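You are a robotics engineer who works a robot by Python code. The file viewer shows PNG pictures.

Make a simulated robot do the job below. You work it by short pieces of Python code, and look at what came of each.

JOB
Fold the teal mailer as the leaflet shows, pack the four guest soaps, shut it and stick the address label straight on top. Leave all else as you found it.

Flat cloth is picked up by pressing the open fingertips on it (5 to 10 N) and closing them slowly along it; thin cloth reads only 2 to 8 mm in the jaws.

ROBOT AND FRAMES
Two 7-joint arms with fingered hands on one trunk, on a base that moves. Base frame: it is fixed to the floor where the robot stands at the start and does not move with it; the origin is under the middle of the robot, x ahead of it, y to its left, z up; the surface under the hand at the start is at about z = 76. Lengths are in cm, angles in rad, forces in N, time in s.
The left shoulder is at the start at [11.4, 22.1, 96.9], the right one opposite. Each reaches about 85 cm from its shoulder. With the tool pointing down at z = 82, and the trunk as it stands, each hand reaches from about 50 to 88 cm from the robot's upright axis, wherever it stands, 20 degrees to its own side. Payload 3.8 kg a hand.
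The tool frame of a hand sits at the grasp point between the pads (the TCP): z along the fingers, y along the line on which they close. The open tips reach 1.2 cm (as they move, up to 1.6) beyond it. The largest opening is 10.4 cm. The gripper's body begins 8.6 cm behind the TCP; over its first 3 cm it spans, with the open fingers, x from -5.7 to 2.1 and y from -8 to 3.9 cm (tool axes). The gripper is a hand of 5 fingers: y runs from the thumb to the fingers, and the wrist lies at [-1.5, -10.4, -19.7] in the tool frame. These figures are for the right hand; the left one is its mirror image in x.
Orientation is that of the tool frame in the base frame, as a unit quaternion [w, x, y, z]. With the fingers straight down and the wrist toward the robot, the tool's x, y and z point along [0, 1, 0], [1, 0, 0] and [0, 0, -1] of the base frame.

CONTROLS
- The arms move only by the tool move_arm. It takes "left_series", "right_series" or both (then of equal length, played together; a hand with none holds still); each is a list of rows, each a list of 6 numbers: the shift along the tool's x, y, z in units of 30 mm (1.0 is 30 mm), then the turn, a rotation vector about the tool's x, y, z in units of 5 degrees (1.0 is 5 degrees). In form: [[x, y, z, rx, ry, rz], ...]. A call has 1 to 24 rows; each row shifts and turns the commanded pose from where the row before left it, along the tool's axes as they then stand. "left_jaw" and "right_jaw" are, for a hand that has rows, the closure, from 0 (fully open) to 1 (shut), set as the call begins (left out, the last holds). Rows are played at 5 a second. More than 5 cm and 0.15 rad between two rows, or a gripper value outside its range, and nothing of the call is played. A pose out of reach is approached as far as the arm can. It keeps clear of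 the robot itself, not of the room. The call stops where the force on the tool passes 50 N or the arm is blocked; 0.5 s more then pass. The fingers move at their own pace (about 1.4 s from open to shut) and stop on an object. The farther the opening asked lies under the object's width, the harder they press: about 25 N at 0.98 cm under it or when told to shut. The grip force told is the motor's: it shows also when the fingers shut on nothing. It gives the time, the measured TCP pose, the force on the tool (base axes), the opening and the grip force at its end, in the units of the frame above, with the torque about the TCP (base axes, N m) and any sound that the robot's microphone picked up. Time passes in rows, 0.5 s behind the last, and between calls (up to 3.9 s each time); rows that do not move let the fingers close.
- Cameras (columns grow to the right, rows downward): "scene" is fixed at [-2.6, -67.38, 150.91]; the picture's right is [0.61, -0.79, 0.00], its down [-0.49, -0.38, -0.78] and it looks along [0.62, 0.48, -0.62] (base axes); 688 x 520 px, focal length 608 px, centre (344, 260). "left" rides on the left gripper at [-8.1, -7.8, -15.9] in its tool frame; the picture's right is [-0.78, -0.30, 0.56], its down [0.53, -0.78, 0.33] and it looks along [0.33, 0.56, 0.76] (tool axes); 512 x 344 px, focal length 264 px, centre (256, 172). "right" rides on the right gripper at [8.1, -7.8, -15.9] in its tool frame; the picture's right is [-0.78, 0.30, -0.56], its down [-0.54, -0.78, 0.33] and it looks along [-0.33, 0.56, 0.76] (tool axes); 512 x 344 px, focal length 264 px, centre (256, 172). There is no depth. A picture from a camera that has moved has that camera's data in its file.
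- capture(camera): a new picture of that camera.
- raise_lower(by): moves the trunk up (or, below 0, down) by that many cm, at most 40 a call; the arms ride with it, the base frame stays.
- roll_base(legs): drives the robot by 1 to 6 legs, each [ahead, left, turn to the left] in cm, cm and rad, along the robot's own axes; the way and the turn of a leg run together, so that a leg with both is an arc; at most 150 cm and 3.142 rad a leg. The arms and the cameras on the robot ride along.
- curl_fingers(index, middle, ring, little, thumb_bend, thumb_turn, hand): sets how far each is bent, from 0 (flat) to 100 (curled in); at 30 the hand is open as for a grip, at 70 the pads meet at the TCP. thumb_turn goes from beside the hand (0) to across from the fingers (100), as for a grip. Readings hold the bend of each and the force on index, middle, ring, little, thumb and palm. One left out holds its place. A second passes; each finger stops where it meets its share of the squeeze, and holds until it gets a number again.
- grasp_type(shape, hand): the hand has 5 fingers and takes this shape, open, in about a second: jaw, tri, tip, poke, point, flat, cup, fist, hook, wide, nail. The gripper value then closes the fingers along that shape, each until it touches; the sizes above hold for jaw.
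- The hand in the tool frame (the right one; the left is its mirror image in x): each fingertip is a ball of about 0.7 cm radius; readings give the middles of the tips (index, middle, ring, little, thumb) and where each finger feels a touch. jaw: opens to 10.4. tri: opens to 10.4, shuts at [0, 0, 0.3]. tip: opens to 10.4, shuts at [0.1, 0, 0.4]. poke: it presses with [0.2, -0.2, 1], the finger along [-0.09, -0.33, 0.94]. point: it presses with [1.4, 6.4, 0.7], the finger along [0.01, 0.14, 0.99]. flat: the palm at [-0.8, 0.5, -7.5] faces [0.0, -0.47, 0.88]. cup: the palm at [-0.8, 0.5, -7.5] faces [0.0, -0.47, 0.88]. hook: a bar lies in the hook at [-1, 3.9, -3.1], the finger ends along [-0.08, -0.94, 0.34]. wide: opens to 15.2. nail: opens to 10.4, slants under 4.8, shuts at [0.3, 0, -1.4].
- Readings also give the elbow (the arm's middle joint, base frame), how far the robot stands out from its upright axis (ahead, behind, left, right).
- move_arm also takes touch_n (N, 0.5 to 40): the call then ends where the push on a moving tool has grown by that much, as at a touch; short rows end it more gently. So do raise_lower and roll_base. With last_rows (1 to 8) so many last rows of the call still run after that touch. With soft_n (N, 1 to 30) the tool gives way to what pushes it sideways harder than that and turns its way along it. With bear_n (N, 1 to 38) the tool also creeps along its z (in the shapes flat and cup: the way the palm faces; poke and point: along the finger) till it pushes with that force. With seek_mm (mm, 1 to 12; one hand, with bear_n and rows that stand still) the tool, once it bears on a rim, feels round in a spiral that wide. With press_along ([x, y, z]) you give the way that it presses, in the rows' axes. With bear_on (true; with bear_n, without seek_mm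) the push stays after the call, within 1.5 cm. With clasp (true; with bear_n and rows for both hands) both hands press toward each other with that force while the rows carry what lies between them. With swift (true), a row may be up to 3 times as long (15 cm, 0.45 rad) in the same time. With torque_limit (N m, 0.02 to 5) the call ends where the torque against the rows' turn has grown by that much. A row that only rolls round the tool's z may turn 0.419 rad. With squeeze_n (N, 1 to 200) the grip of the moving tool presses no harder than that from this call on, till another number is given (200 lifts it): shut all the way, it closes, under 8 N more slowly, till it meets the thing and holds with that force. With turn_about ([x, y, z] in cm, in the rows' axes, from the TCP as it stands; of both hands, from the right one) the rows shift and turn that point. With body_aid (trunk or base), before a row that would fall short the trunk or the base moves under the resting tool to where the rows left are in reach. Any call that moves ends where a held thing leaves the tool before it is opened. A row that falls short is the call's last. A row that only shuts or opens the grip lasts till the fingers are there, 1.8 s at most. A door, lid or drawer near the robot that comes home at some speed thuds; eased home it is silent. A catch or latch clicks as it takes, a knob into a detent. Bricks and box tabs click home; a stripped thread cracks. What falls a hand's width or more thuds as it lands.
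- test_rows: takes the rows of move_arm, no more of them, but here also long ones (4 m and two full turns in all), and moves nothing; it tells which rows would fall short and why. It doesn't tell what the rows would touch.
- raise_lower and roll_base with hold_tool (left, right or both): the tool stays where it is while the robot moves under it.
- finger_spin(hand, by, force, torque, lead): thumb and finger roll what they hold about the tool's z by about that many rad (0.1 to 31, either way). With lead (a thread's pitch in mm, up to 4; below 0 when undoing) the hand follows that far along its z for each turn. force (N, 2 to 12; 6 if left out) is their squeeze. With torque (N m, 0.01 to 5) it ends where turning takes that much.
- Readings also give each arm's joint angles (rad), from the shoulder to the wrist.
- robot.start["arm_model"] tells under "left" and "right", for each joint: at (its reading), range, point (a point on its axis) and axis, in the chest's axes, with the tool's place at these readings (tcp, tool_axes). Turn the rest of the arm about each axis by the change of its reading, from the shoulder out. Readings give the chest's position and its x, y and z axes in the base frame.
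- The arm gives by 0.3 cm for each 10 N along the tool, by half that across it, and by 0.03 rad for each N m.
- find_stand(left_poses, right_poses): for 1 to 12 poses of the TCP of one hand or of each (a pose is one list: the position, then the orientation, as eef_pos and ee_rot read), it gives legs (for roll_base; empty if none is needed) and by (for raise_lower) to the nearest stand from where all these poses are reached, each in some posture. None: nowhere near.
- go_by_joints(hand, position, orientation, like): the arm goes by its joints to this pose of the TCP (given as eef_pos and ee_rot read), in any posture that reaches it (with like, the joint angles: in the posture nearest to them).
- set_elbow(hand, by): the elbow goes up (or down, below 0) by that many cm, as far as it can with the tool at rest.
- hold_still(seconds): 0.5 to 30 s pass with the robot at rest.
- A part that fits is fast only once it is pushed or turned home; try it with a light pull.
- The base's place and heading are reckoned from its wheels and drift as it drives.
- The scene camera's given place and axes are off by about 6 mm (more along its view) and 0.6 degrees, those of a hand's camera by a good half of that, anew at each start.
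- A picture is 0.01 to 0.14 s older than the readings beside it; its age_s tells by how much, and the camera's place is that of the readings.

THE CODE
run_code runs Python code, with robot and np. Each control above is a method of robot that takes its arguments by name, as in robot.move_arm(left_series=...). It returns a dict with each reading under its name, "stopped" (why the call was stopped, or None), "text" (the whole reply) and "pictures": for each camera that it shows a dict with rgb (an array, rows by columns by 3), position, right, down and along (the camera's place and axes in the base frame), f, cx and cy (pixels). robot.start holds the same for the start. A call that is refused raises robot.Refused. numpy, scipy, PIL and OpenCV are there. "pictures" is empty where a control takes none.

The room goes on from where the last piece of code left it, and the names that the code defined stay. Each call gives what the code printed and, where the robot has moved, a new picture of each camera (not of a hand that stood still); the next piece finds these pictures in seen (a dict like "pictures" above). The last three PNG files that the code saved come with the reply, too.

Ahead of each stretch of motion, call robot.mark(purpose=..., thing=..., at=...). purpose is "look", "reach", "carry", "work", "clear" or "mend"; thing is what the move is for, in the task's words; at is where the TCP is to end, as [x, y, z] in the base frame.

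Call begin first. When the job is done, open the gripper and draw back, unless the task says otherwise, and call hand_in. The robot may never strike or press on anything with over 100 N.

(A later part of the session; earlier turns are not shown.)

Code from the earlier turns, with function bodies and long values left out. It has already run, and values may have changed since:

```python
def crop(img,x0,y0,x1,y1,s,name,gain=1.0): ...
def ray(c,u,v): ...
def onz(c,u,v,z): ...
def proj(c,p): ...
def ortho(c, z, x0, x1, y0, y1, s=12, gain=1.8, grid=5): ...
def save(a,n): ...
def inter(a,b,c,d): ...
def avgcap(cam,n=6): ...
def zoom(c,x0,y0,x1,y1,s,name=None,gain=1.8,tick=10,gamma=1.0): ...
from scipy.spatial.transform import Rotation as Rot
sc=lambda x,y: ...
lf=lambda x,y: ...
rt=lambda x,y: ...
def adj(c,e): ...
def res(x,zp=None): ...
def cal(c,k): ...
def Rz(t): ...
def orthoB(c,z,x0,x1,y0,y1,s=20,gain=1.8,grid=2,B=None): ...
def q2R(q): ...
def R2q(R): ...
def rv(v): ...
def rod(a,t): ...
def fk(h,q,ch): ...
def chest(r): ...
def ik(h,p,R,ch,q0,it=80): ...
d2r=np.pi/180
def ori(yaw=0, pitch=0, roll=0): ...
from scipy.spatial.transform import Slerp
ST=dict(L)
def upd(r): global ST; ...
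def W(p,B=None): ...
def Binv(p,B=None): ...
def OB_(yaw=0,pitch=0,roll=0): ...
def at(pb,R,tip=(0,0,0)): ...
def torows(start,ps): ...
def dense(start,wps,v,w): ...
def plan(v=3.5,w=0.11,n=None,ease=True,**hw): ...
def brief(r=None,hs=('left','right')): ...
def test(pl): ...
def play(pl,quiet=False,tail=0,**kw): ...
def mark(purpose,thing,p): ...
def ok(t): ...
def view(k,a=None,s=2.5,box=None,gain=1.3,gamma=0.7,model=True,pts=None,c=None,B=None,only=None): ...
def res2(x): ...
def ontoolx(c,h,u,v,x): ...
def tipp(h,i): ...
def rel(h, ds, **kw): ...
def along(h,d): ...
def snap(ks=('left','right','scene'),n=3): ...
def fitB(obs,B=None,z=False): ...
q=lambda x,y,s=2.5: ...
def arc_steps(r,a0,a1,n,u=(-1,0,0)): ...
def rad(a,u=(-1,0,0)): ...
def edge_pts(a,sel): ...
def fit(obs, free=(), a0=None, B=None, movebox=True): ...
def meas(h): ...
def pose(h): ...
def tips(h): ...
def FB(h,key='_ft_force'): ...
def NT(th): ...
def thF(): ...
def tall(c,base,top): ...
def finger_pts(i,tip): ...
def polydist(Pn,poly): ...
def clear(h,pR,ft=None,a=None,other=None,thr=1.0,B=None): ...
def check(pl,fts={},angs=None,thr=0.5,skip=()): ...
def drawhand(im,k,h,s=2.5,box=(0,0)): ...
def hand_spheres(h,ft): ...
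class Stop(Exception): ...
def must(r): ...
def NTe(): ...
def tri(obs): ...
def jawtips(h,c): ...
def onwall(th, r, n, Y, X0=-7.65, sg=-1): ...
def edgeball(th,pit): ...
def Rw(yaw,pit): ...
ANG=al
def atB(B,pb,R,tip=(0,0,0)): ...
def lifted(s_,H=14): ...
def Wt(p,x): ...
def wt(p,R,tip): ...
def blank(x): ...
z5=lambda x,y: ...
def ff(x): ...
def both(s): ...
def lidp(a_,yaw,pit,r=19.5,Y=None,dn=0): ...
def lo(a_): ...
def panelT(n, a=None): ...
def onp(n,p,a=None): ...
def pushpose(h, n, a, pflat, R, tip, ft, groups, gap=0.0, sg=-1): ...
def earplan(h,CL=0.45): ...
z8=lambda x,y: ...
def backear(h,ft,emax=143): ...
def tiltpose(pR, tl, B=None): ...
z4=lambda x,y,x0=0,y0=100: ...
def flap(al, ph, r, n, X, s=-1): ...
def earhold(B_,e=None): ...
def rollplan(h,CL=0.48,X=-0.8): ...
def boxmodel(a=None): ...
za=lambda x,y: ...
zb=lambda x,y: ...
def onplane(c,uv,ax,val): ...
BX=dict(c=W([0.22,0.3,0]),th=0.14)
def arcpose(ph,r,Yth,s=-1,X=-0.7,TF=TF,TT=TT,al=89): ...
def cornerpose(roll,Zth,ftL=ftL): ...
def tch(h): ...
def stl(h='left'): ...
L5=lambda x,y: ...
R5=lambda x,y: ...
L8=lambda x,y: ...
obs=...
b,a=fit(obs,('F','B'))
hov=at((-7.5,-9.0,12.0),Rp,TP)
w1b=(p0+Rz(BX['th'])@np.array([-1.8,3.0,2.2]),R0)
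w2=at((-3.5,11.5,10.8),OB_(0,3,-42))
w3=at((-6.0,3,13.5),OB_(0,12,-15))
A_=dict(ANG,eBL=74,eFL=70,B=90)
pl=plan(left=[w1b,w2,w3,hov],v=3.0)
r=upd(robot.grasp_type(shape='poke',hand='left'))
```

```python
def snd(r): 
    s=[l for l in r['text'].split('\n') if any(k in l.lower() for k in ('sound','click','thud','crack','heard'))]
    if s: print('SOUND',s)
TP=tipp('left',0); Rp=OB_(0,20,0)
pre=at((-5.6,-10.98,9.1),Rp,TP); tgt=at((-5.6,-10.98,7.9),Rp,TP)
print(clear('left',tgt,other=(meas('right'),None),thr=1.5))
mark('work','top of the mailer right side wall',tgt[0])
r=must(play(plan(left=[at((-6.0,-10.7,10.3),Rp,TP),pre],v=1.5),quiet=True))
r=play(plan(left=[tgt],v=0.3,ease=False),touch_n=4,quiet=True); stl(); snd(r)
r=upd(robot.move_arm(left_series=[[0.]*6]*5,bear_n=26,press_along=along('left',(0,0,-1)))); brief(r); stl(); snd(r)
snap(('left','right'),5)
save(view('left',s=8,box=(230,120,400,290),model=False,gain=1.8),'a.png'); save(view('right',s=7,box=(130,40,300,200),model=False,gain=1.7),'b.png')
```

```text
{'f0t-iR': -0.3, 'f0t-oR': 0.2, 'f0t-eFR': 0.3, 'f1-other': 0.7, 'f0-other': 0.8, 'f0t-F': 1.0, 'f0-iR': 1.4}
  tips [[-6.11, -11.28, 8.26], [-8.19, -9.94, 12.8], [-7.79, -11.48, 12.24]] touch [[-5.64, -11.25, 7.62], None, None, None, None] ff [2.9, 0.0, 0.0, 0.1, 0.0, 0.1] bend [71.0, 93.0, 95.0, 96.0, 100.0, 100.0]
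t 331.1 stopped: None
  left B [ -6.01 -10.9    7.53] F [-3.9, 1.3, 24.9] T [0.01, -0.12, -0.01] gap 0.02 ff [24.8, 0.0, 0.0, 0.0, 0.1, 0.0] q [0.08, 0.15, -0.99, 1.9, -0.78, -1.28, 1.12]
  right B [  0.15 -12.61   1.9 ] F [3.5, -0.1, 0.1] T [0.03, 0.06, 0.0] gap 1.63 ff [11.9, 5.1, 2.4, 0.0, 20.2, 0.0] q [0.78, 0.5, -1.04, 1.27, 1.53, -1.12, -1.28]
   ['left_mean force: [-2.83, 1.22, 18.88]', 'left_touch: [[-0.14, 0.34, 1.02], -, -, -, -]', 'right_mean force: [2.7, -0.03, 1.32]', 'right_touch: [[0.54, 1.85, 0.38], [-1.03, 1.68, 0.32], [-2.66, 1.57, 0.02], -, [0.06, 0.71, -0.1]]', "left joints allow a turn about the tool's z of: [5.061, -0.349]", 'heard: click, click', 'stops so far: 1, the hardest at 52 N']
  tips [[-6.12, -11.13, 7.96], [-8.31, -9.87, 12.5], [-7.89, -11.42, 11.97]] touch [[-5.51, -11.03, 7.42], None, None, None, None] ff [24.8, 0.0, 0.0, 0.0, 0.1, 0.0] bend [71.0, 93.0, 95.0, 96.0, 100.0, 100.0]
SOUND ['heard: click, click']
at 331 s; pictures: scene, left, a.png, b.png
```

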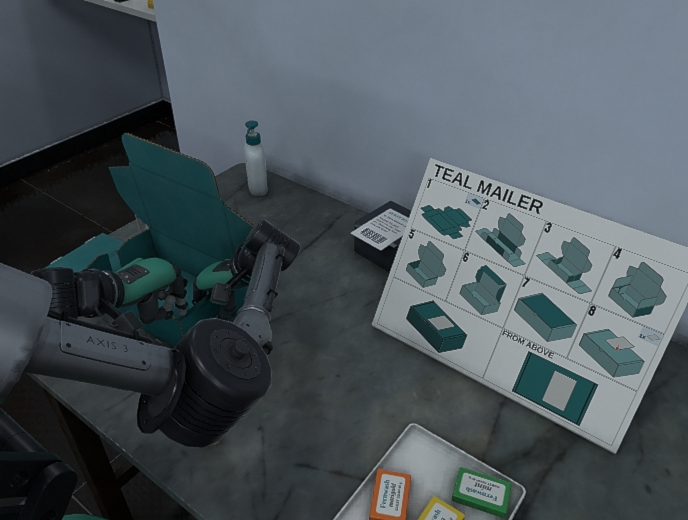

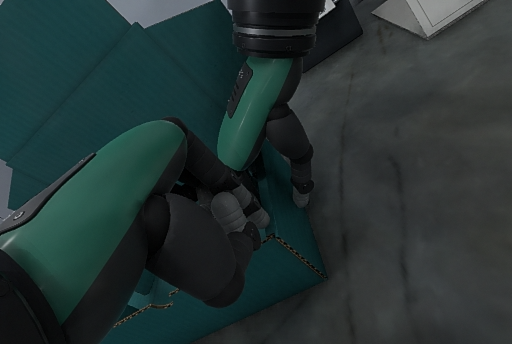

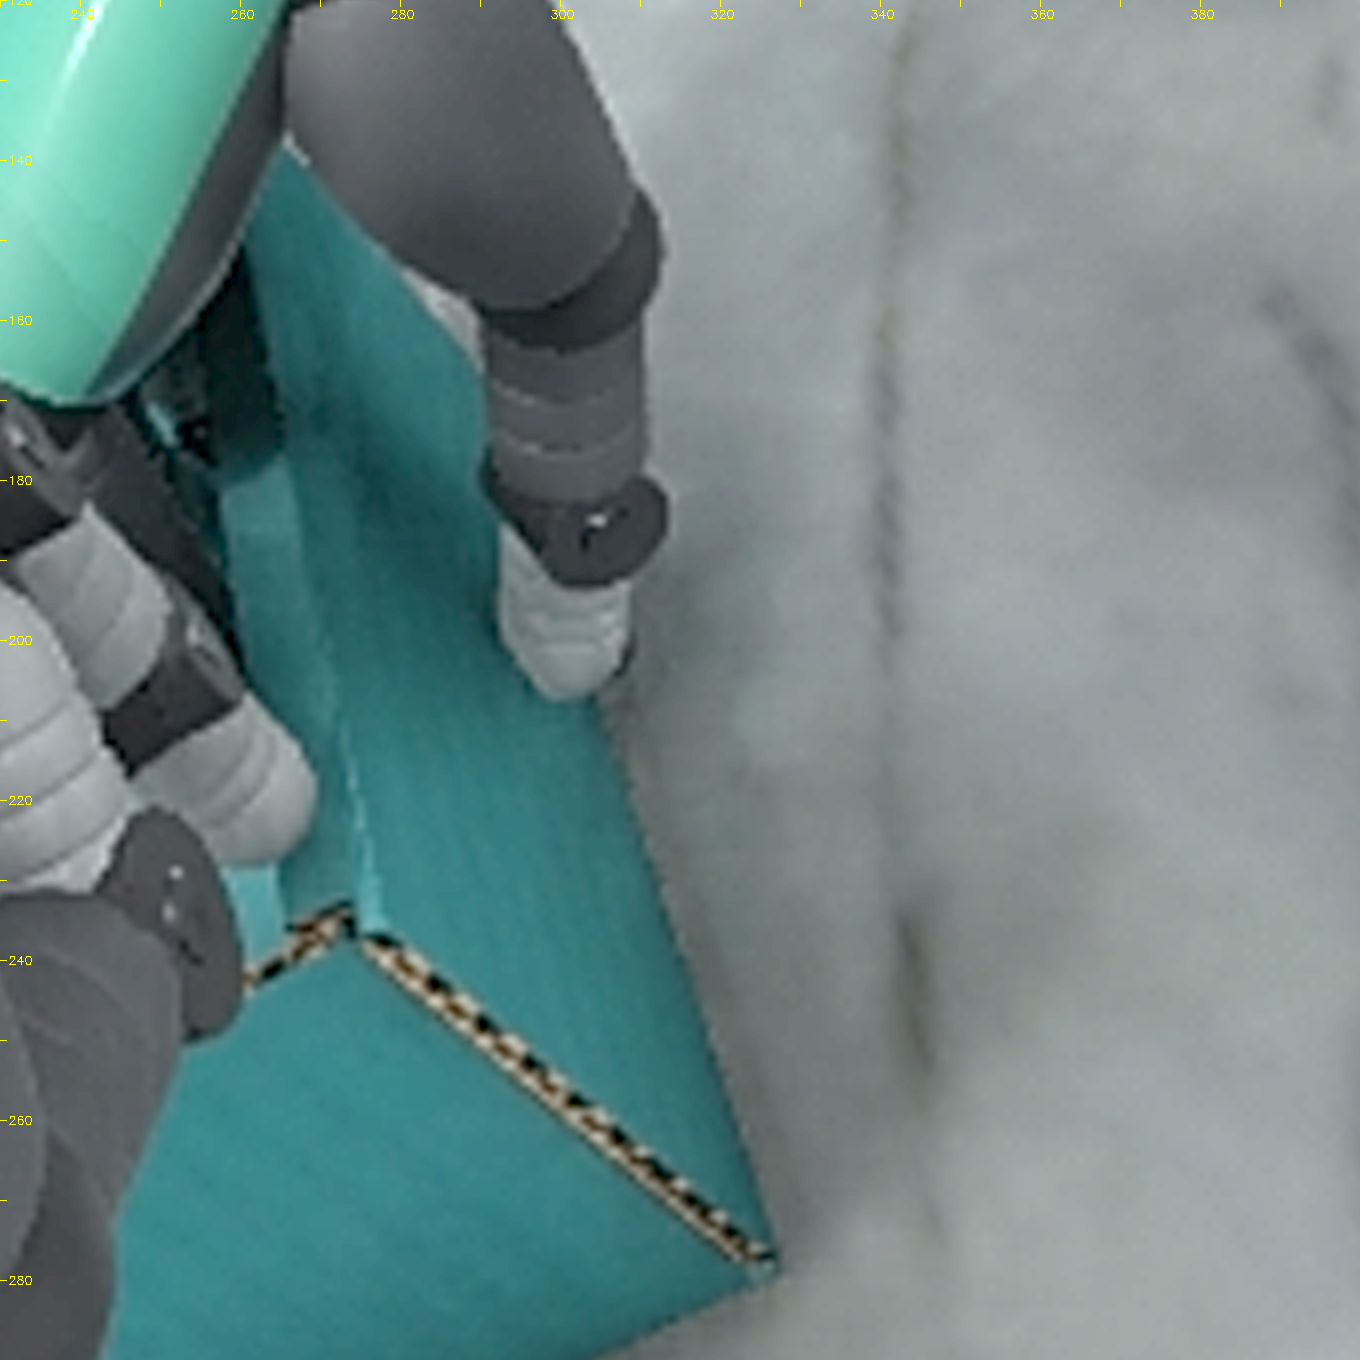

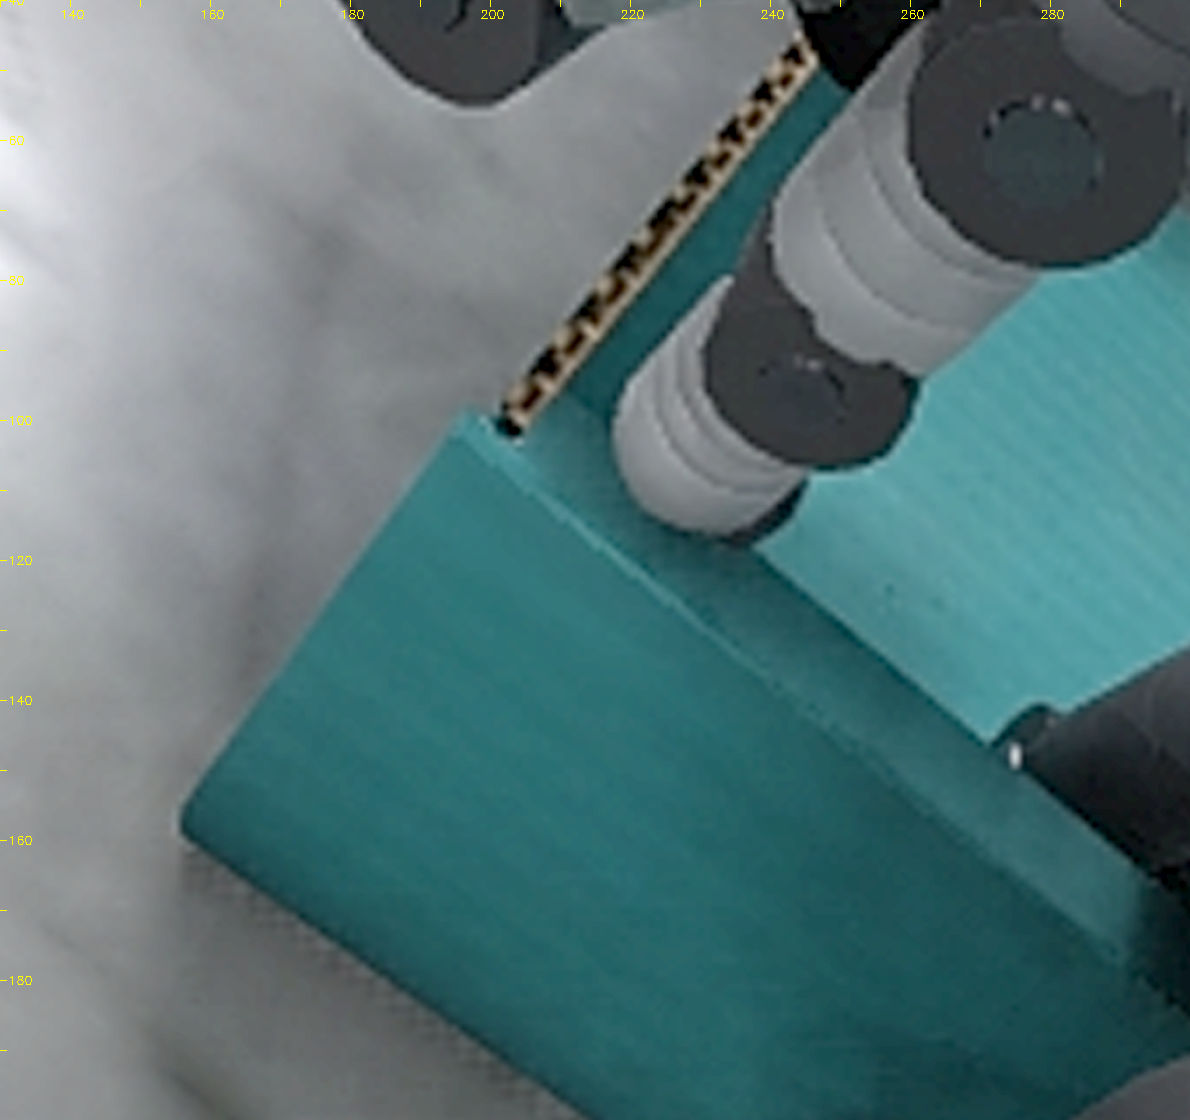

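```python
ANG.update(F=91.5,B=92,lid=3.5,oR=90,sR=90,iR=90,eBL=78,eFL=72)
B0=dict(BX); sh=Rz(BX['th'])@np.array([0,2.8,0])
B1=dict(c=BX['c']+sh,th=BX['th'])
ft48=jawtips('left',0.48); TFl=np.array([0,ft48[1,1],ft48[1,2]])
for pit in (45,55,65,75):
    p=atB(B1,(-0.8,26.3,-1.2),ori(-90,pit),TFl)
    r=robot.test_rows(left_series=torows(pose('left'),[atB(B1,(0,10,16),ori(0,10,-20)),atB(B1,(0,22,10),ori(-50,25,-10)),p])); print(pit,r['text'][:400])
for pit in (30,40):
    p=atB(B1,(9,9,17),ori(0,pit),TP)
    r=robot.test_rows(left_series=torows(pose('left'),[atB(B1,(-4,-4,13),ori(0,25)),p])); print(pit,r['text'][:200])
snap(('scene',),5); save(view('scene',s=5,box=(30,110,310,380)),'a.png')
```

```text
45 left hand would fall short: row 3 (row 3: the arm is stretched; short by 5.7 cm and 0.262 rad; the last pose is in reach with the trunk moved by -20.0 cm; with body_aid the robot looks for a place from which the rows are in reach)
left fingertips at the last pose, as now bent (base frame): [[41.5, 38.5, 72.4], [42.5, 42.3, 75.7], [44.0, 43.2, 76.0], [45.2, 43.8, 76.3], [41.0, 41.8, 75.3]]
55 left hand would fall short: row 3 (row 3: the arm is stretched; short by 6.8 cm and 0.349 rad; the last pose is in reach with the trunk moved by -20.0 cm; with body_aid the robot looks for a place from which the rows are in reach)
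left fingertips at the last pose, as now bent (base frame): [[41.5, 38.1, 72.0], [42.4, 42.4, 74.6], [44.0, 43.3, 74.7], [45.2, 43.9, 75.0], [41.0, 41.8, 74.3]]
65 left hand would fall short: row 3 (row 3: the arm is stretched; short by 7.6 cm and 0.436 rad; the last pose is in reach with the trunk moved by -25.0 cm; with body_aid the robot looks for a place from which the rows are in reach)
left fingertips at the last pose, as now bent (base frame): [[41.5, 37.6, 71.7], [42.4, 42.3, 73.4], [44.0, 43.2, 73.5], [45.1, 43.9, 73.6], [40.9, 41.6, 73.3]]
75 left hand would fall short: row 3 (row 3: the arm is stretched; short by 8.3 cm and 0.541 rad; the last pose is in reach with the trunk moved by -25.0 cm; with body_aid the robot looks for a place from which the rows are in reach)
left fingertips at the last pose, as now bent (base frame): [[41.6, 37.0, 71.5], [42.4, 42.0, 72.4], [44.0, 42.9, 72.3], [45.1, 43.6, 72.3], [40.9, 41.3, 72.4]]
30 every row is in reach
left fingertips at the last pose, as now bent (base frame): [[52.5, 19.1, 92.5], [49.7, 20.0, 96.7], [49.0, 21.6, 97.3], [48.5, 22.8, 97.7], [50.1, 18.5, 96.2]]
40 every row is in reach
left fingertips at the last pose, as now bent (base frame): [[52.5, 19.1, 92.4], [49.0, 20.0, 96.1], [48.2, 21.5, 96.5], [47.7, 22.7, 96.9], [49.6, 18.5, 95.7]]
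at 331 s; pictures: scene, a.png
```

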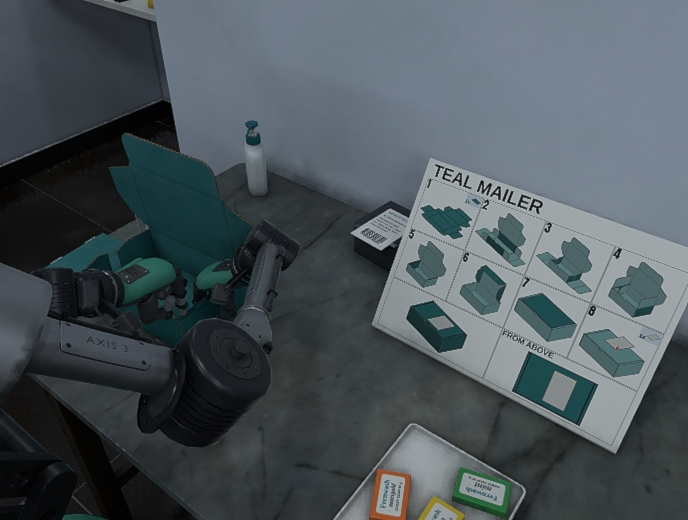

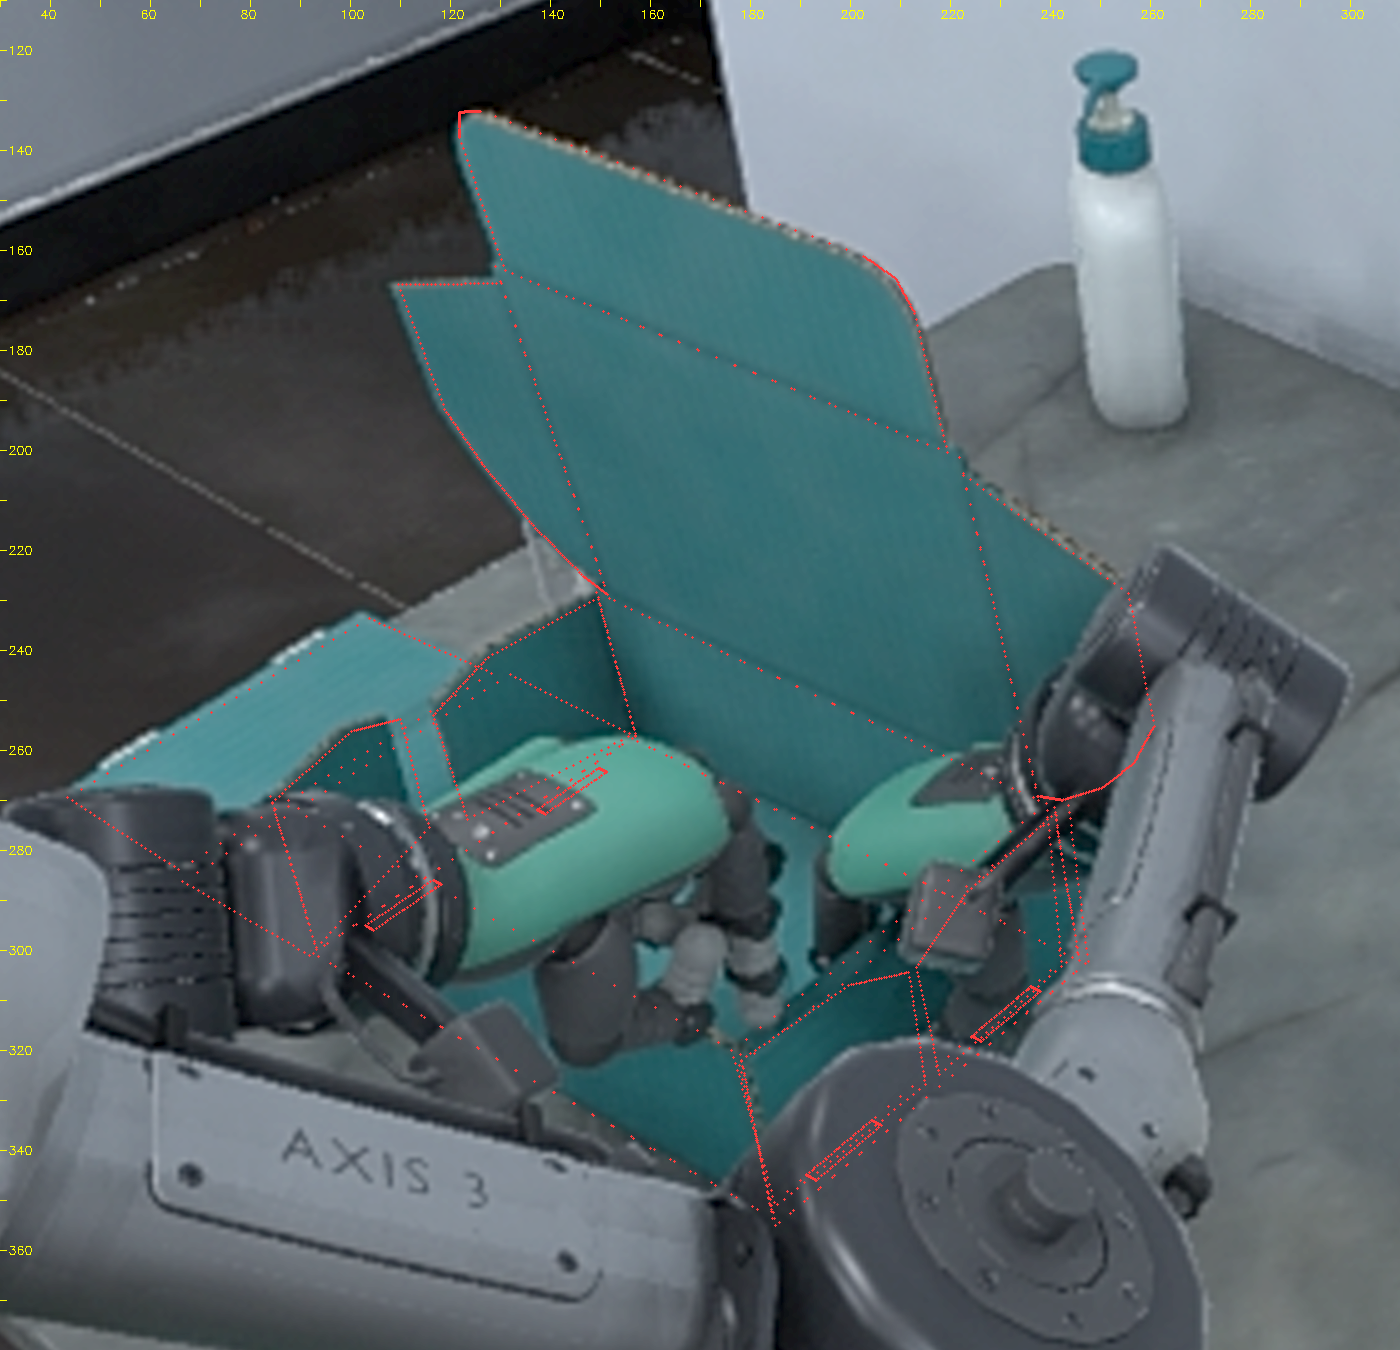

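```python
ch1=chest(ST); ch0=chest(robot.start); print(ch0,ch1)
def chz(dz):
    f=-dz/(ch1[0][2]-ch0[0][2]); return (ch1[0]+(ch0[0]-ch1[0])*f, Slerp([0,1],Rot.from_matrix([ch1[1],ch0[1]]))(min(f,1)).as_matrix())
def best(h,pR,ch,seeds):
    o=[ik(h,pR[0],pR[1],ch,s) for s in seeds]; o.sort(key=lambda x:(x[1]>0.3)*x[1]-x[2]); return o[0]
sL=[np.array(x) for x in ([0.48,1.16,-1.23,1.74,0.94,0.13,1.21],[0.8,0.6,-1.06,1.3,-1.5,-1.1,1.2],[0.8,0.8,-1.0,1.0,1.5,-1.1,-1.2],[0.3,0.8,-0.5,1.0,0,-1,0])]
for dz in (0,-6,-12,-18):
    ch=chz(dz); pr=pose('right'); q,e,m,pts=ik('right',pr[0]+sh,pr[1],ch,ST['right_joint angles']); print('dz',dz,'right',round(e,2),round(m,2),np.round(q,2),np.round(pts[3],0))
    for yaw in (-20,-45,-70,-90):
        row=[]
        for pit in (40,55,70):
            p=atB(B1,(-3,26.3,-1.2),ori(yaw,pit),TFl); q,e,m,pts=best('left',p,ch,sL); row.append((pit,round(e,1),round(m,2),round(q[3],2)))
        print('   yaw',yaw,row)
```

```text
(array([ 7.79,  0.08, 98.45]), array([[ 0.93,  0.  ,  0.37],
       [ 0.  ,  1.  ,  0.  ],
       [-0.37,  0.  ,  0.93]])) (array([ -1.66,   0.02, 124.48]), array([[ 1.  ,  0.  ,  0.05],
       [ 0.  ,  1.  ,  0.  ],
       [-0.05, -0.  ,  1.  ]]))
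dz 0 right 0.0 0.83 [ 0.77  0.43 -1.04  1.25  1.47 -1.12 -1.24] [ 22. -32. 104.]
   yaw -20 [(40, np.float64(0.0), np.float64(0.85), np.float64(1.45)), (55, np.float64(0.0), np.float64(0.97), np.float64(1.12)), (70, np.float64(0.0), np.float64(0.48), np.float64(0.51))]
   yaw -45 [(40, np.float64(0.0), np.float64(1.01), np.float64(1.06)), (55, np.float64(0.0), np.float64(0.48), np.float64(0.51)), (70, np.float64(5.2), np.float64(0.3), np.float64(0.33))]
   yaw -70 [(40, np.float64(1.1), np.float64(0.3), np.float64(0.33)), (55, np.float64(5.9), np.float64(0.26), np.float64(0.33)), (70, np.float64(10.8), np.float64(0.13), np.float64(0.33))]
   yaw -90 [(40, np.float64(6.1), np.float64(0.27), np.float64(0.38)), (55, np.float64(10.6), np.float64(0.13), np.float64(0.33)), (70, np.float64(15.1), np.float64(0.12), np.float64(0.33))]
dz -6 right 0.0 0.85 [ 0.88  0.56 -1.05  1.53  1.49 -1.16 -1.04] [ 23. -35. 100.]
   yaw -20 [(40, np.float64(0.0), np.float64(0.48), np.float64(1.74)), (55, np.float64(0.0), np.float64(0.77), np.float64(1.49)), (70, np.float64(0.0), np.float64(0.8), np.float64(1.15))]
   yaw -45 [(40, np.float64(0.0), np.float64(1.06), np.float64(1.41)), (55, np.float64(0.0), np.float64(0.79), np.float64(1.11)), (70, np.float64(0.0), np.float64(0.39), np.float64(0.64))]
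   yaw -70 [(40, np.float64(0.0), np.float64(0.64), np.float64(0.93)), (55, np.float64(0.3), np.float64(0.1), np.float64(0.14)), (70, np.float64(5.0), np.float64(0.0), np.float64(0.15))]
   yaw -90 [(40, np.float64(1.0), np.float64(0.0), np.float64(0.03)), (55, np.float64(5.7), np.float64(0.14), np.float64(0.46)), (70, np.float64(10.0), np.float64(0.13), np.float64(0.41))]
dz -12 right 0.0 0.78 [ 1.03  0.66 -1.05  1.74  1.52 -1.2  -0.88] [ 26. -38.  96.]
   yaw -20 [(40, np.float64(0.0), np.float64(0.32), np.float64(1.99)), (55, np.float64(0.0), np.float64(0.53), np.float64(1.77)), (70, np.float64(0.0), np.float64(0.73), np.float64(1.51))]
   yaw -45 [(40, np.float64(0.0), np.float64(0.84), np.float64(1.67)), (55, np.float64(0.0), np.float64(0.78), np.float64(1.44)), (70, np.float64(0.0), np.float64(0.59), np.float64(1.16))]
   yaw -70 [(40, np.float64(0.0), np.float64(0.74), np.float64(1.28)), (55, np.float64(0.0), np.float64(0.44), np.float64(0.99)), (70, np.float64(0.0), np.float64(0.09), np.float64(0.54))]
   yaw -90 [(40, np.float64(0.0), np.float64(0.35), np.float64(0.9)), (55, np.float64(5.2), np.float64(0.0), np.float64(0.18)), (70, np.float64(8.4), np.float64(0.05), np.float64(0.43))]
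dz -18 right 0.0 0.62 [ 1.2   0.73 -1.04  1.9   1.58 -1.25 -0.74] [ 28. -40.  92.]
   yaw -20 [(40, np.float64(0.0), np.float64(0.21), np.float64(2.2)), (55, np.float64(0.0), np.float64(0.42), np.float64(2.01)), (70, np.float64(0.0), np.float64(0.62), np.float64(1.79))]
   yaw -45 [(40, np.float64(0.0), np.float64(0.63), np.float64(1.88)), (55, np.float64(0.0), np.float64(0.7), np.float64(1.7)), (70, np.float64(0.0), np.float64(0.62), np.float64(1.49))]
   yaw -70 [(40, np.float64(0.0), np.float64(0.77), np.float64(1.53)), (55, np.float64(0.0), np.float64(0.52), np.float64(1.32)), (70, np.float64(0.0), np.float64(0.31), np.float64(1.08))]
   yaw -90 [(40, np.float64(0.0), np.float64(0.43), np.float64(1.22)), (55, np.float64(0.0), np.float64(0.18), np.float64(0.96)), (70, np.float64(4.3), np.float64(0.0), np.float64(0.61))]
at 331 s; pictures: none, as the robot has not moved
```

```python
def ot(spin,tilt): return rv([-tilt*d2r,0,0])@ori(-spin)   # vertical hand turned by spin, then fingers swung toward -Y
print(np.round(ot(0,50)-ori(0,0,-50),3).max(),np.round(ot(90,40)-ori(-90,40),3).max())
p0,R0=pose('left'); pr0,Rr0=pose('right')
up=(p0+[0,0,1.6],R0)
wps=[up,atB(B1,(-5,-9.5,13),ori(0,24),TP),atB(B1,(1,2,16.5),ori(0,32),TP),atB(B1,(5.6,7.3,17.2),ori(0,35),TP),atB(B1,(7.6,9,17.2),ori(0,35),TP)]
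plA=plan(left=wps,v=3.0); n=len(plA['left']); print(n)
f=np.clip((np.arange(1,n+1)-2)/(n-5),0,1); f=f*f*(3-2*f)
plA['right']=[(pr0+sh*x+np.array([0,0,0.0]),Rr0) for x in f]
test(plA)
ftP=np.array(ST['left_fingertips'])
for i in range(n):
    B_=dict(c=BX['c']+sh*f[i],th=BX['th']); print(i,np.round(Binv(plA['left'][i][0],B_),1),clear('left',plA['left'][i],ftP,other=(plA['right'][i],None),thr=0.8,B=B_))
ftE=jawtips('left',0.15); midE=(ftE[0]+ftE[4])/2
pe0=atB(B1,(0,16.3,4.8),ot(0,50),midE)
print(np.round(Binv(ftE@pe0[1].T+pe0[0],B1),1))
A_=dict(ANG,eBL=135,eFL=135)
for Y in (10.5,10.0,9.5):
    pe=atB(B1,(0,Y,4.8),ot(0,50),midE); print(Y,clear('left',pe,ftE,A_,B=B1,thr=0.8))
```

```text
0.0 0.0
12
test 12 rows: every row is in reach
left fingertips at the last pose, as now bent (base frame): [[51.1, 19.0, 92.7], [48.0, 19.9, 96.6], [47.2, 21.5, 97.1], [46.7, 22.6, 97.6], [48.5, 18.4, 96.1]]
right fingertips at the last pose, as now bent (base frame): [[44.4, -0.9, 77.9], [46.0, -0.7, 77.9], [47.6, -0.6, 78.2], [49.2, -0.3, 79.4], [45.1, -2.6, 78.2]]
0 [ -6.  -10.9   9. ] {'f0t-iR': 0.6, 'f0t-oR': 0.7}
1 [-5.9 -9.7 11.2] {}
2 [-5.6 -7.2 12.9] {}
3 [-5.1 -5.3 14. ] {}
4 [-4.1 -3.4 14.9] {}
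5 [-2.7 -1.5 15.6] {}
6 [-1.2  0.4 16.2] {}
7 [ 0.4  2.3 16.6] {}
8 [ 2.1  4.3 17. ] {}
9 [ 3.9  6.4 17.3] {'f1-lid': 0.5, 'f1-tuck': 0.7}
10 [ 6.   8.3 17.3] {'f0-lid': -0.9, 'f0t-lid': -0.7, 'f1-tuck': -0.7, 'f2-wL': -0.7, 'f2-lid': -0.6, 'f1-lid': -0.5, 'f0-tuck': -0.3, 'f2-tuck': 0.2, 'f1-wL': 0.6}
11 [ 7.1  9.2 17.3] {'f1-tuck': -1.0, 'f0-tuck': -0.7, 'f2-wL': -0.7, 'f0-lid': -0.5, 'f1-lid': -0.4, 'f1-wL': -0.1, 'f0t-lid': -0.0, 'f2-lid': 0.2, 'palm-tuck': 0.2, 'f3-wL': 0.4, 'f1t-lid': 0.5, 'f1t-wL': 0.6, 'f2-tuck': 0.7, 'tht-lid': 0.8}
[[ 5.1 16.1  4.9]
 [ 5.2 17.2  3.6]
 [ 5.2 18.6  2.6]
 [ 5.  20.9  2.6]
 [-5.1 16.5  4.7]]
10.5 {'f0t-eBL': 0.0, 'tht-eFL': 0.3, 'f1t-eBL': 0.8}
10.0 {'f0t-eBL': -0.3, 'tht-eFL': -0.0, 'f1t-eBL': 0.4, 'f0-eBL': 0.5}
9.5 {'f0t-eBL': -0.7, 'tht-eFL': -0.4, 'f0-eBL': 0.1, 'f1t-eBL': 0.1, 'th-eFL': 0.5, 'f1-eBL': 0.7}
at 331 s; pictures: scene
```

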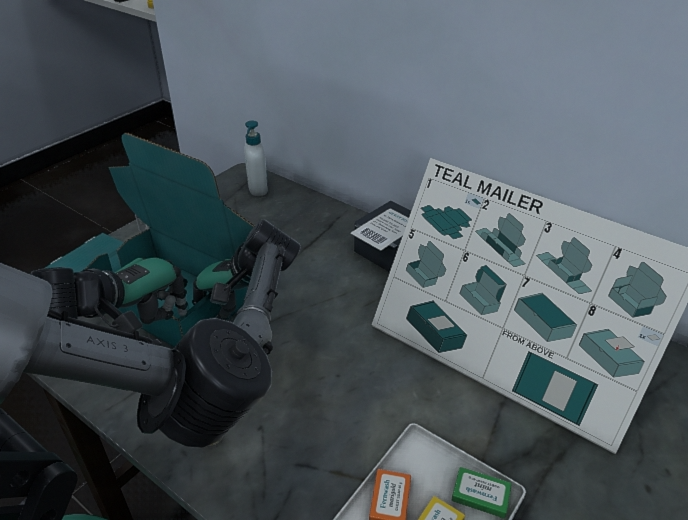

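```python
Rl=ori(0,47); Al=dict(ANG,lid=-8)
for X in np.arange(5,9,0.1):
    pe=atB(B1,(X,9,17.0),Rl,TP); c=clear('left',pe,ftP,Al,B=B1,thr=0.1)
    if c: print(X,c); break
wps=[up,atB(B1,(-5,-9.5,13),ori(0,26),TP),atB(B1,(0.5,2,16.3),ori(0,41),TP),atB(B1,(X-2.5,7.3,17.0),Rl,TP),pe]
plA=plan(left=wps,v=3.0); n=len(plA['left'])
f=np.clip((np.arange(1,n+1)-2)/(n-5),0,1); f=f*f*(3-2*f)
plA['right']=[(pr0+sh*x,Rr0) for x in f]
t=test(plA); assert ok(t)
mark('work','mailer lid, tipped back clear of the side flap',pe[0])
r=must(play(plA,quiet=True)); snd(r)
BX.update(B1); ANG.update(lid=-4)
wps=[at((3.5,12,15.5),OB_(0,36,-10),TP),at((0.5,17.0,11),OB_(0,14,-35),TP),pe0]
plB=plan(left=wps,v=3.0); check(plB,{'left':ftP}); assert ok(test(plB))
mark('reach','left ears of the mailer',pe0[0])
r=must(play(plB,quiet=True))
r=upd(robot.grasp_type(shape='jaw',hand='left')); brief(r); stl('right')
snap(n=4); save(view('left'),'a.png'); save(view('right'),'b.png'); save(view('scene',s=5,box=(10,100,290,370)),'c.png')
```

```text
7.89999999999999 {'f0t-lid': 0.1}
test 12 rows: every row is in reach
left fingertips at the last pose, as now bent (base frame): [[51.5, 19.0, 92.4], [47.5, 19.9, 95.6], [46.7, 21.5, 96.0], [46.1, 22.6, 96.3], [48.1, 18.4, 95.2]]
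right fingertips at the last pose, as now bent (base frame): [[44.4, -0.9, 77.9], [46.0, -0.7, 77.9], [47.6, -0.6, 78.2], [49.2, -0.3, 79.4], [45.1, -2.6, 78.2]]
check left {'f0-lid': (0.5, 0)}
test 12 rows: every row is in reach
left fingertips at the last pose, as now bent (base frame): [[43.6, 26.1, 81.0], [42.9, 30.6, 83.4], [42.6, 32.2, 82.7], [42.4, 33.4, 82.2], [43.1, 29.2, 84.2]]
t 337.8 stopped: None
  left B [ 0.26 16.7   4.82] F [-0.1, 0.5, 0.1] T [-0.01, 0.02, 0.01] gap 9.3 ff [0.0, 0.1, 0.0, 0.0, 0.0, 0.1] q [0.32, 1.23, -0.96, 1.6, -0.26, 0.31, 2.3]
  right B [  0.22 -12.74   1.77] F [-1.4, 0.1, 2.1] T [0.04, 0.02, -0.01] gap 1.7 ff [13.1, 4.7, 0.8, 0.1, 19.1, 0.1] q [0.78, 0.44, -1.06, 1.26, 1.5, -1.11, -1.23]
   ['right_touch: [[0.58, 1.82, 0.3], [-1.02, 1.66, 0.18], [-2.6, 1.43, 0.14], -, [0.09, 0.93, -0.09]]', 'stops so far: 1, the hardest at 52 N']
  tips [[-0.41, -10.52, 1.69], [1.03, -10.48, 1.55], [-0.06, -12.31, 1.96]] touch [[-0.52, -10.96, 1.6], [1.09, -10.99, 1.72], [2.68, -11.1, 1.74], None, [0.04, -11.82, 1.96]] ff [13.1, 4.7, 0.8, 0.1, 19.1, 0.1] bend [59.0, 60.0, 60.0, 60.0, 75.0, 100.0]
at 338 s; pictures: scene, right, left, a.png, b.png, c.png
```

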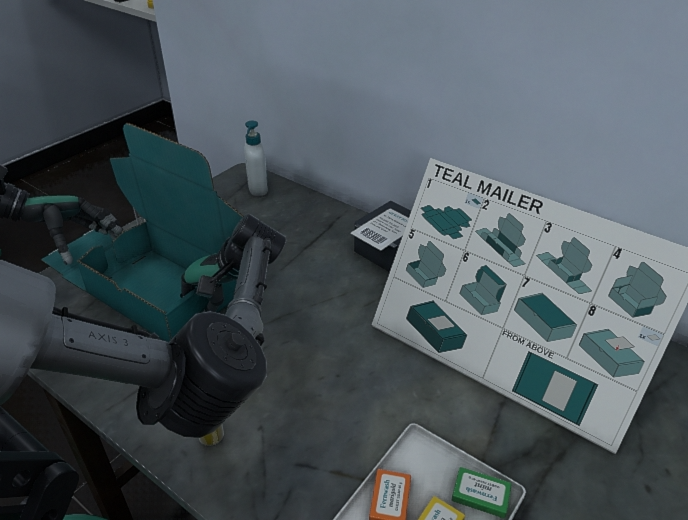

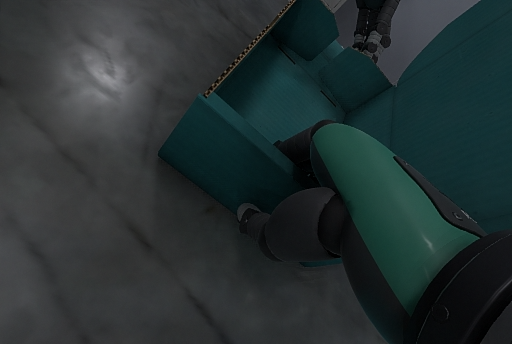

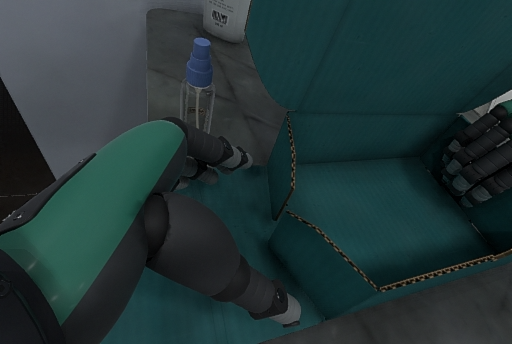

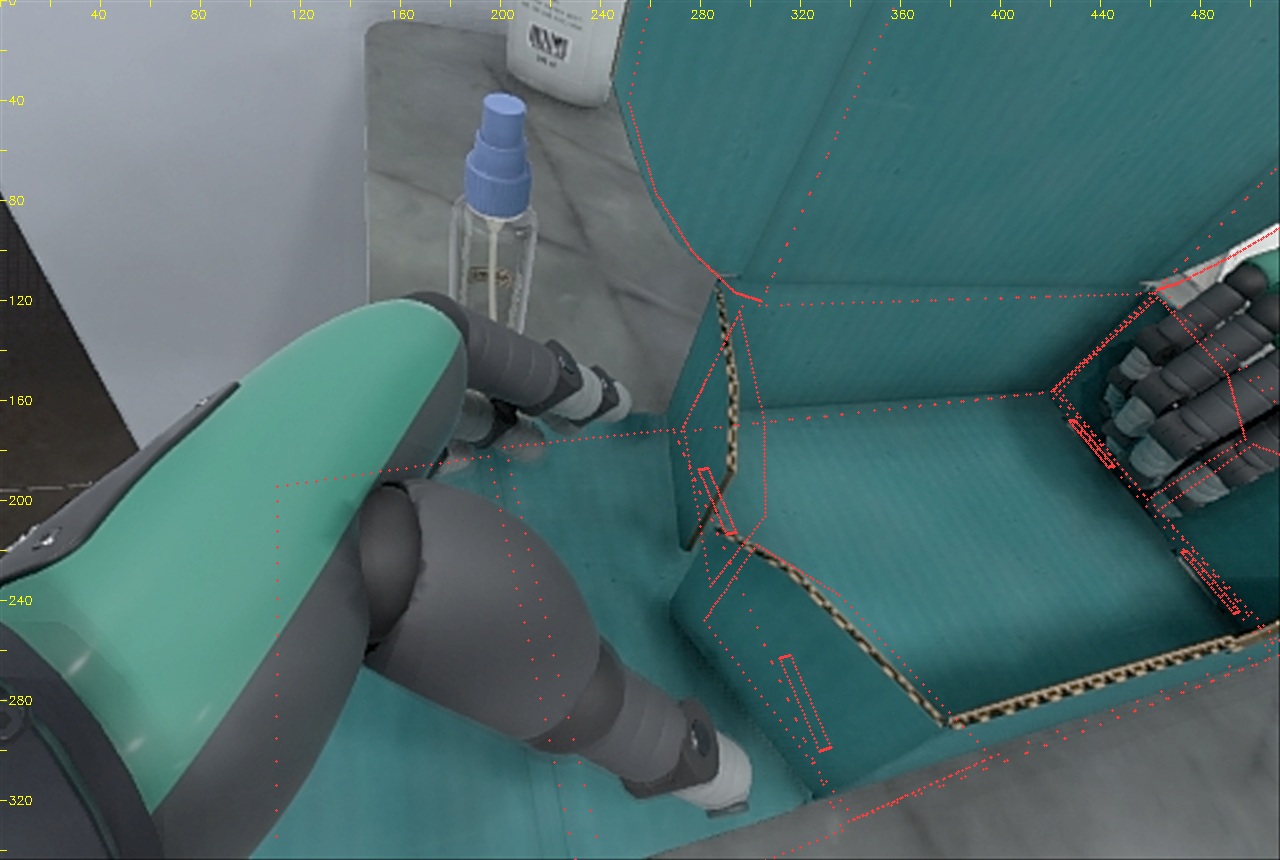

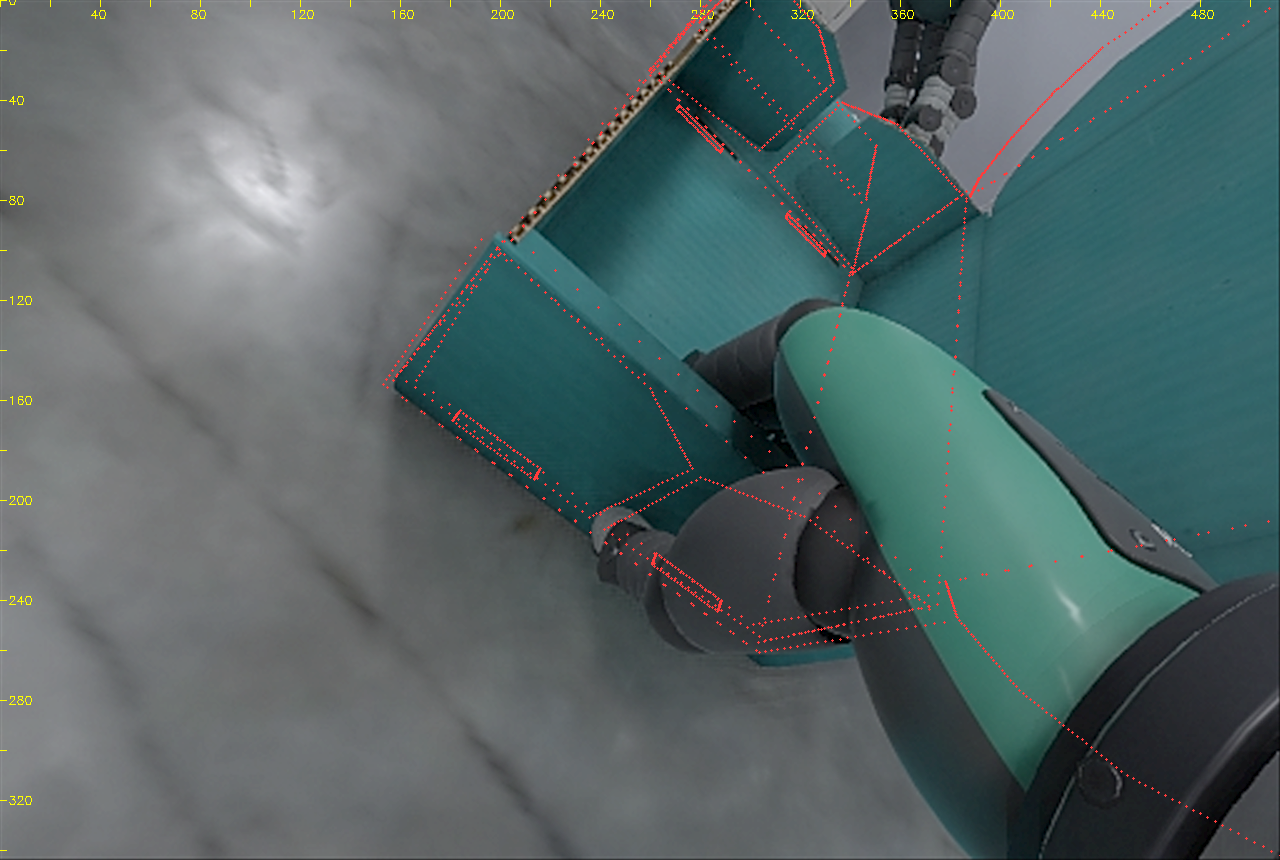

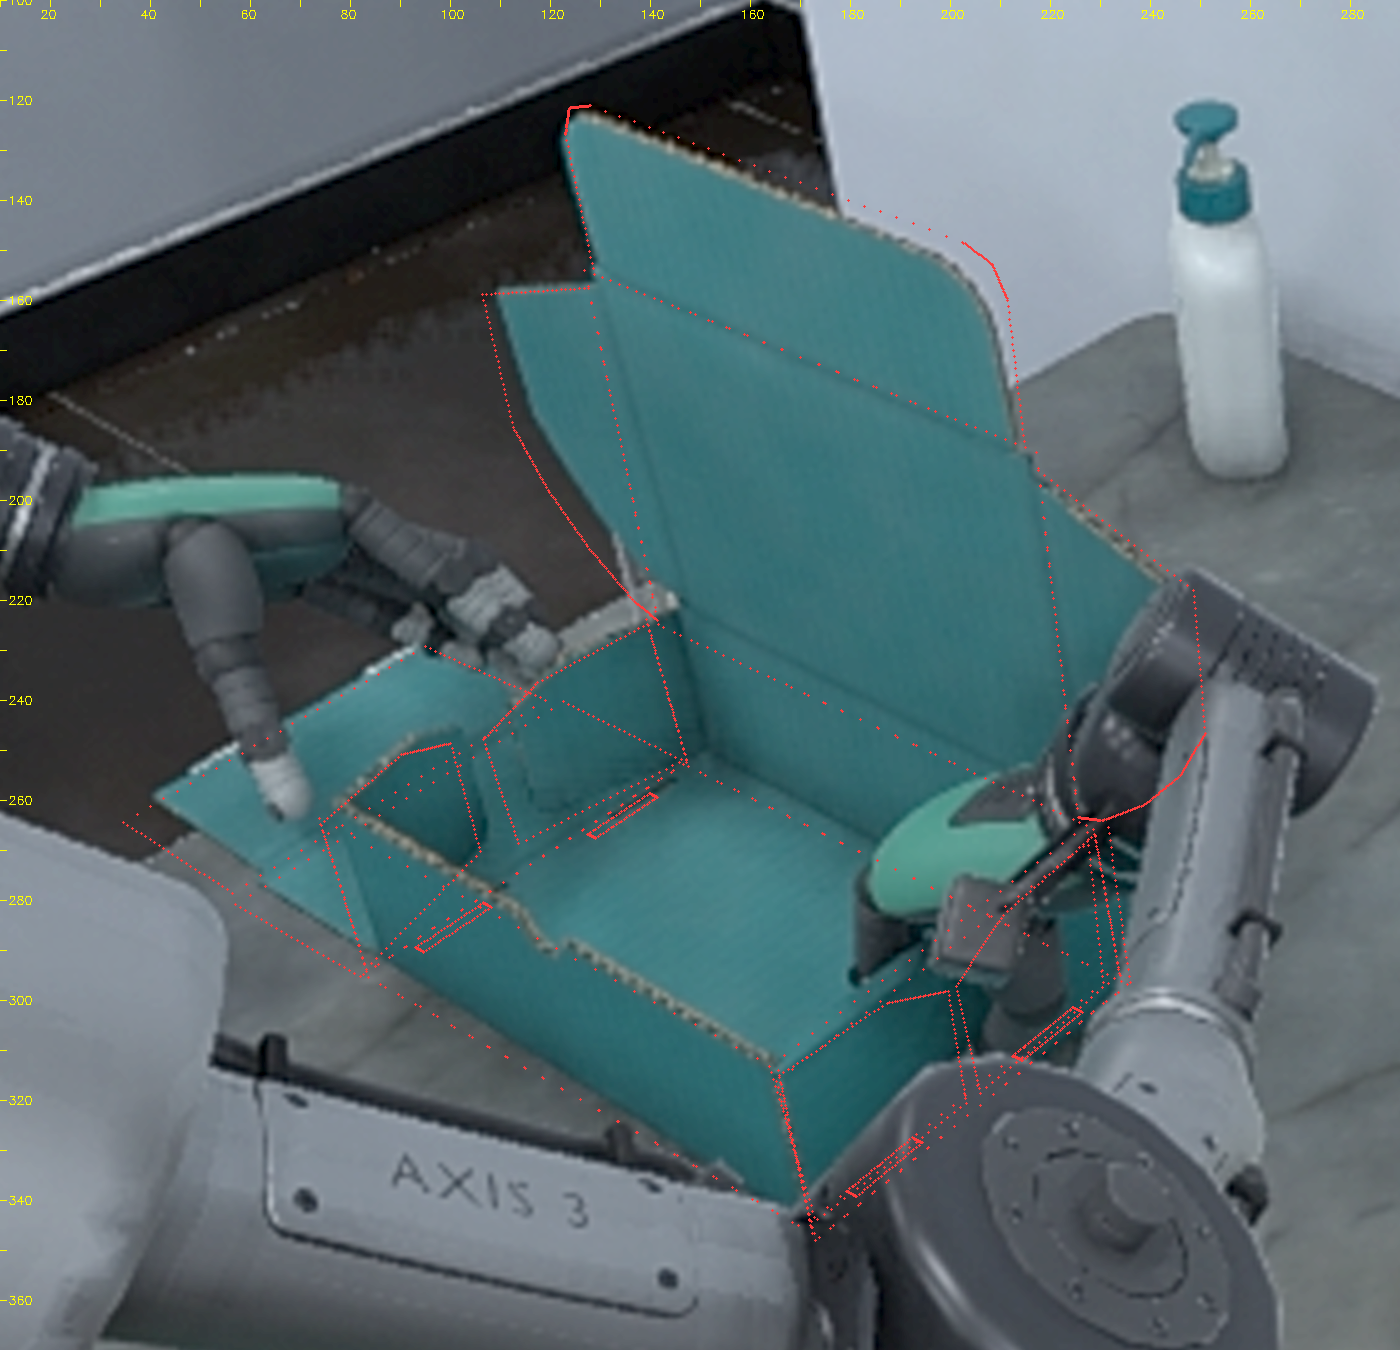

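```python
save(view('left',s=5,box=(240,80,512,344),model=False,gain=1.5),'a.png')
S5=lambda x,y:(10+x/5,100+y/5)
obs=[('scene','iL',1,S5(152,793)),('scene','F',3,S5(378,950)),('scene','F',2,S5(338,803)),('scene','F',1,S5(783,1068)),('scene','B',3,S5(706,750)),('scene','B',2,S5(675,606)),
('scene','wL',5,S5(497,289)),('scene','wL',6,S5(596,284)),('scene','wR',6,S5(1037,485)),
('left','B',(0,3),q(760,409)),('left','B',(0,3),q(1040,393)),('left','B',(1,2),q(760,283)),('left','B',(1,2),q(1130,288)),('left','F',(1,2),q(960,716)),('left','F',(1,2),q(1170,638)),('left','F',3,q(815,797)),
('left','eFL',2,q(716,526)),('left','eBL',2,q(735,470)),('left','eBL',1,q(688,550))]
b,a=fit(obs,('F','B','lid','eFL','eBL'))
save(view('left',a=a,B=b),'b.png'); save(view('scene',a=a,B=b,s=5,box=(10,100,290,370)),'c.png')
```

```text
Traceback (most recent call last):
  File "code156", line 5, in <module>
    ('left','B',(0,3),q(760,409)),('left','B',(0,3),q(1040,393)),('left','B',(1,2),q(760,283)),('left','B',(1,2),q(1130,288)),('left','F',(1,2),q(960,716)),('left','F',(1,2),q(1170,638)),('left','F',3,q(815,797)),
                      ~^^^^^^^^^
TypeError: 'numpy.ndarray' object is not callable
at 338 s; pictures: a.png
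```

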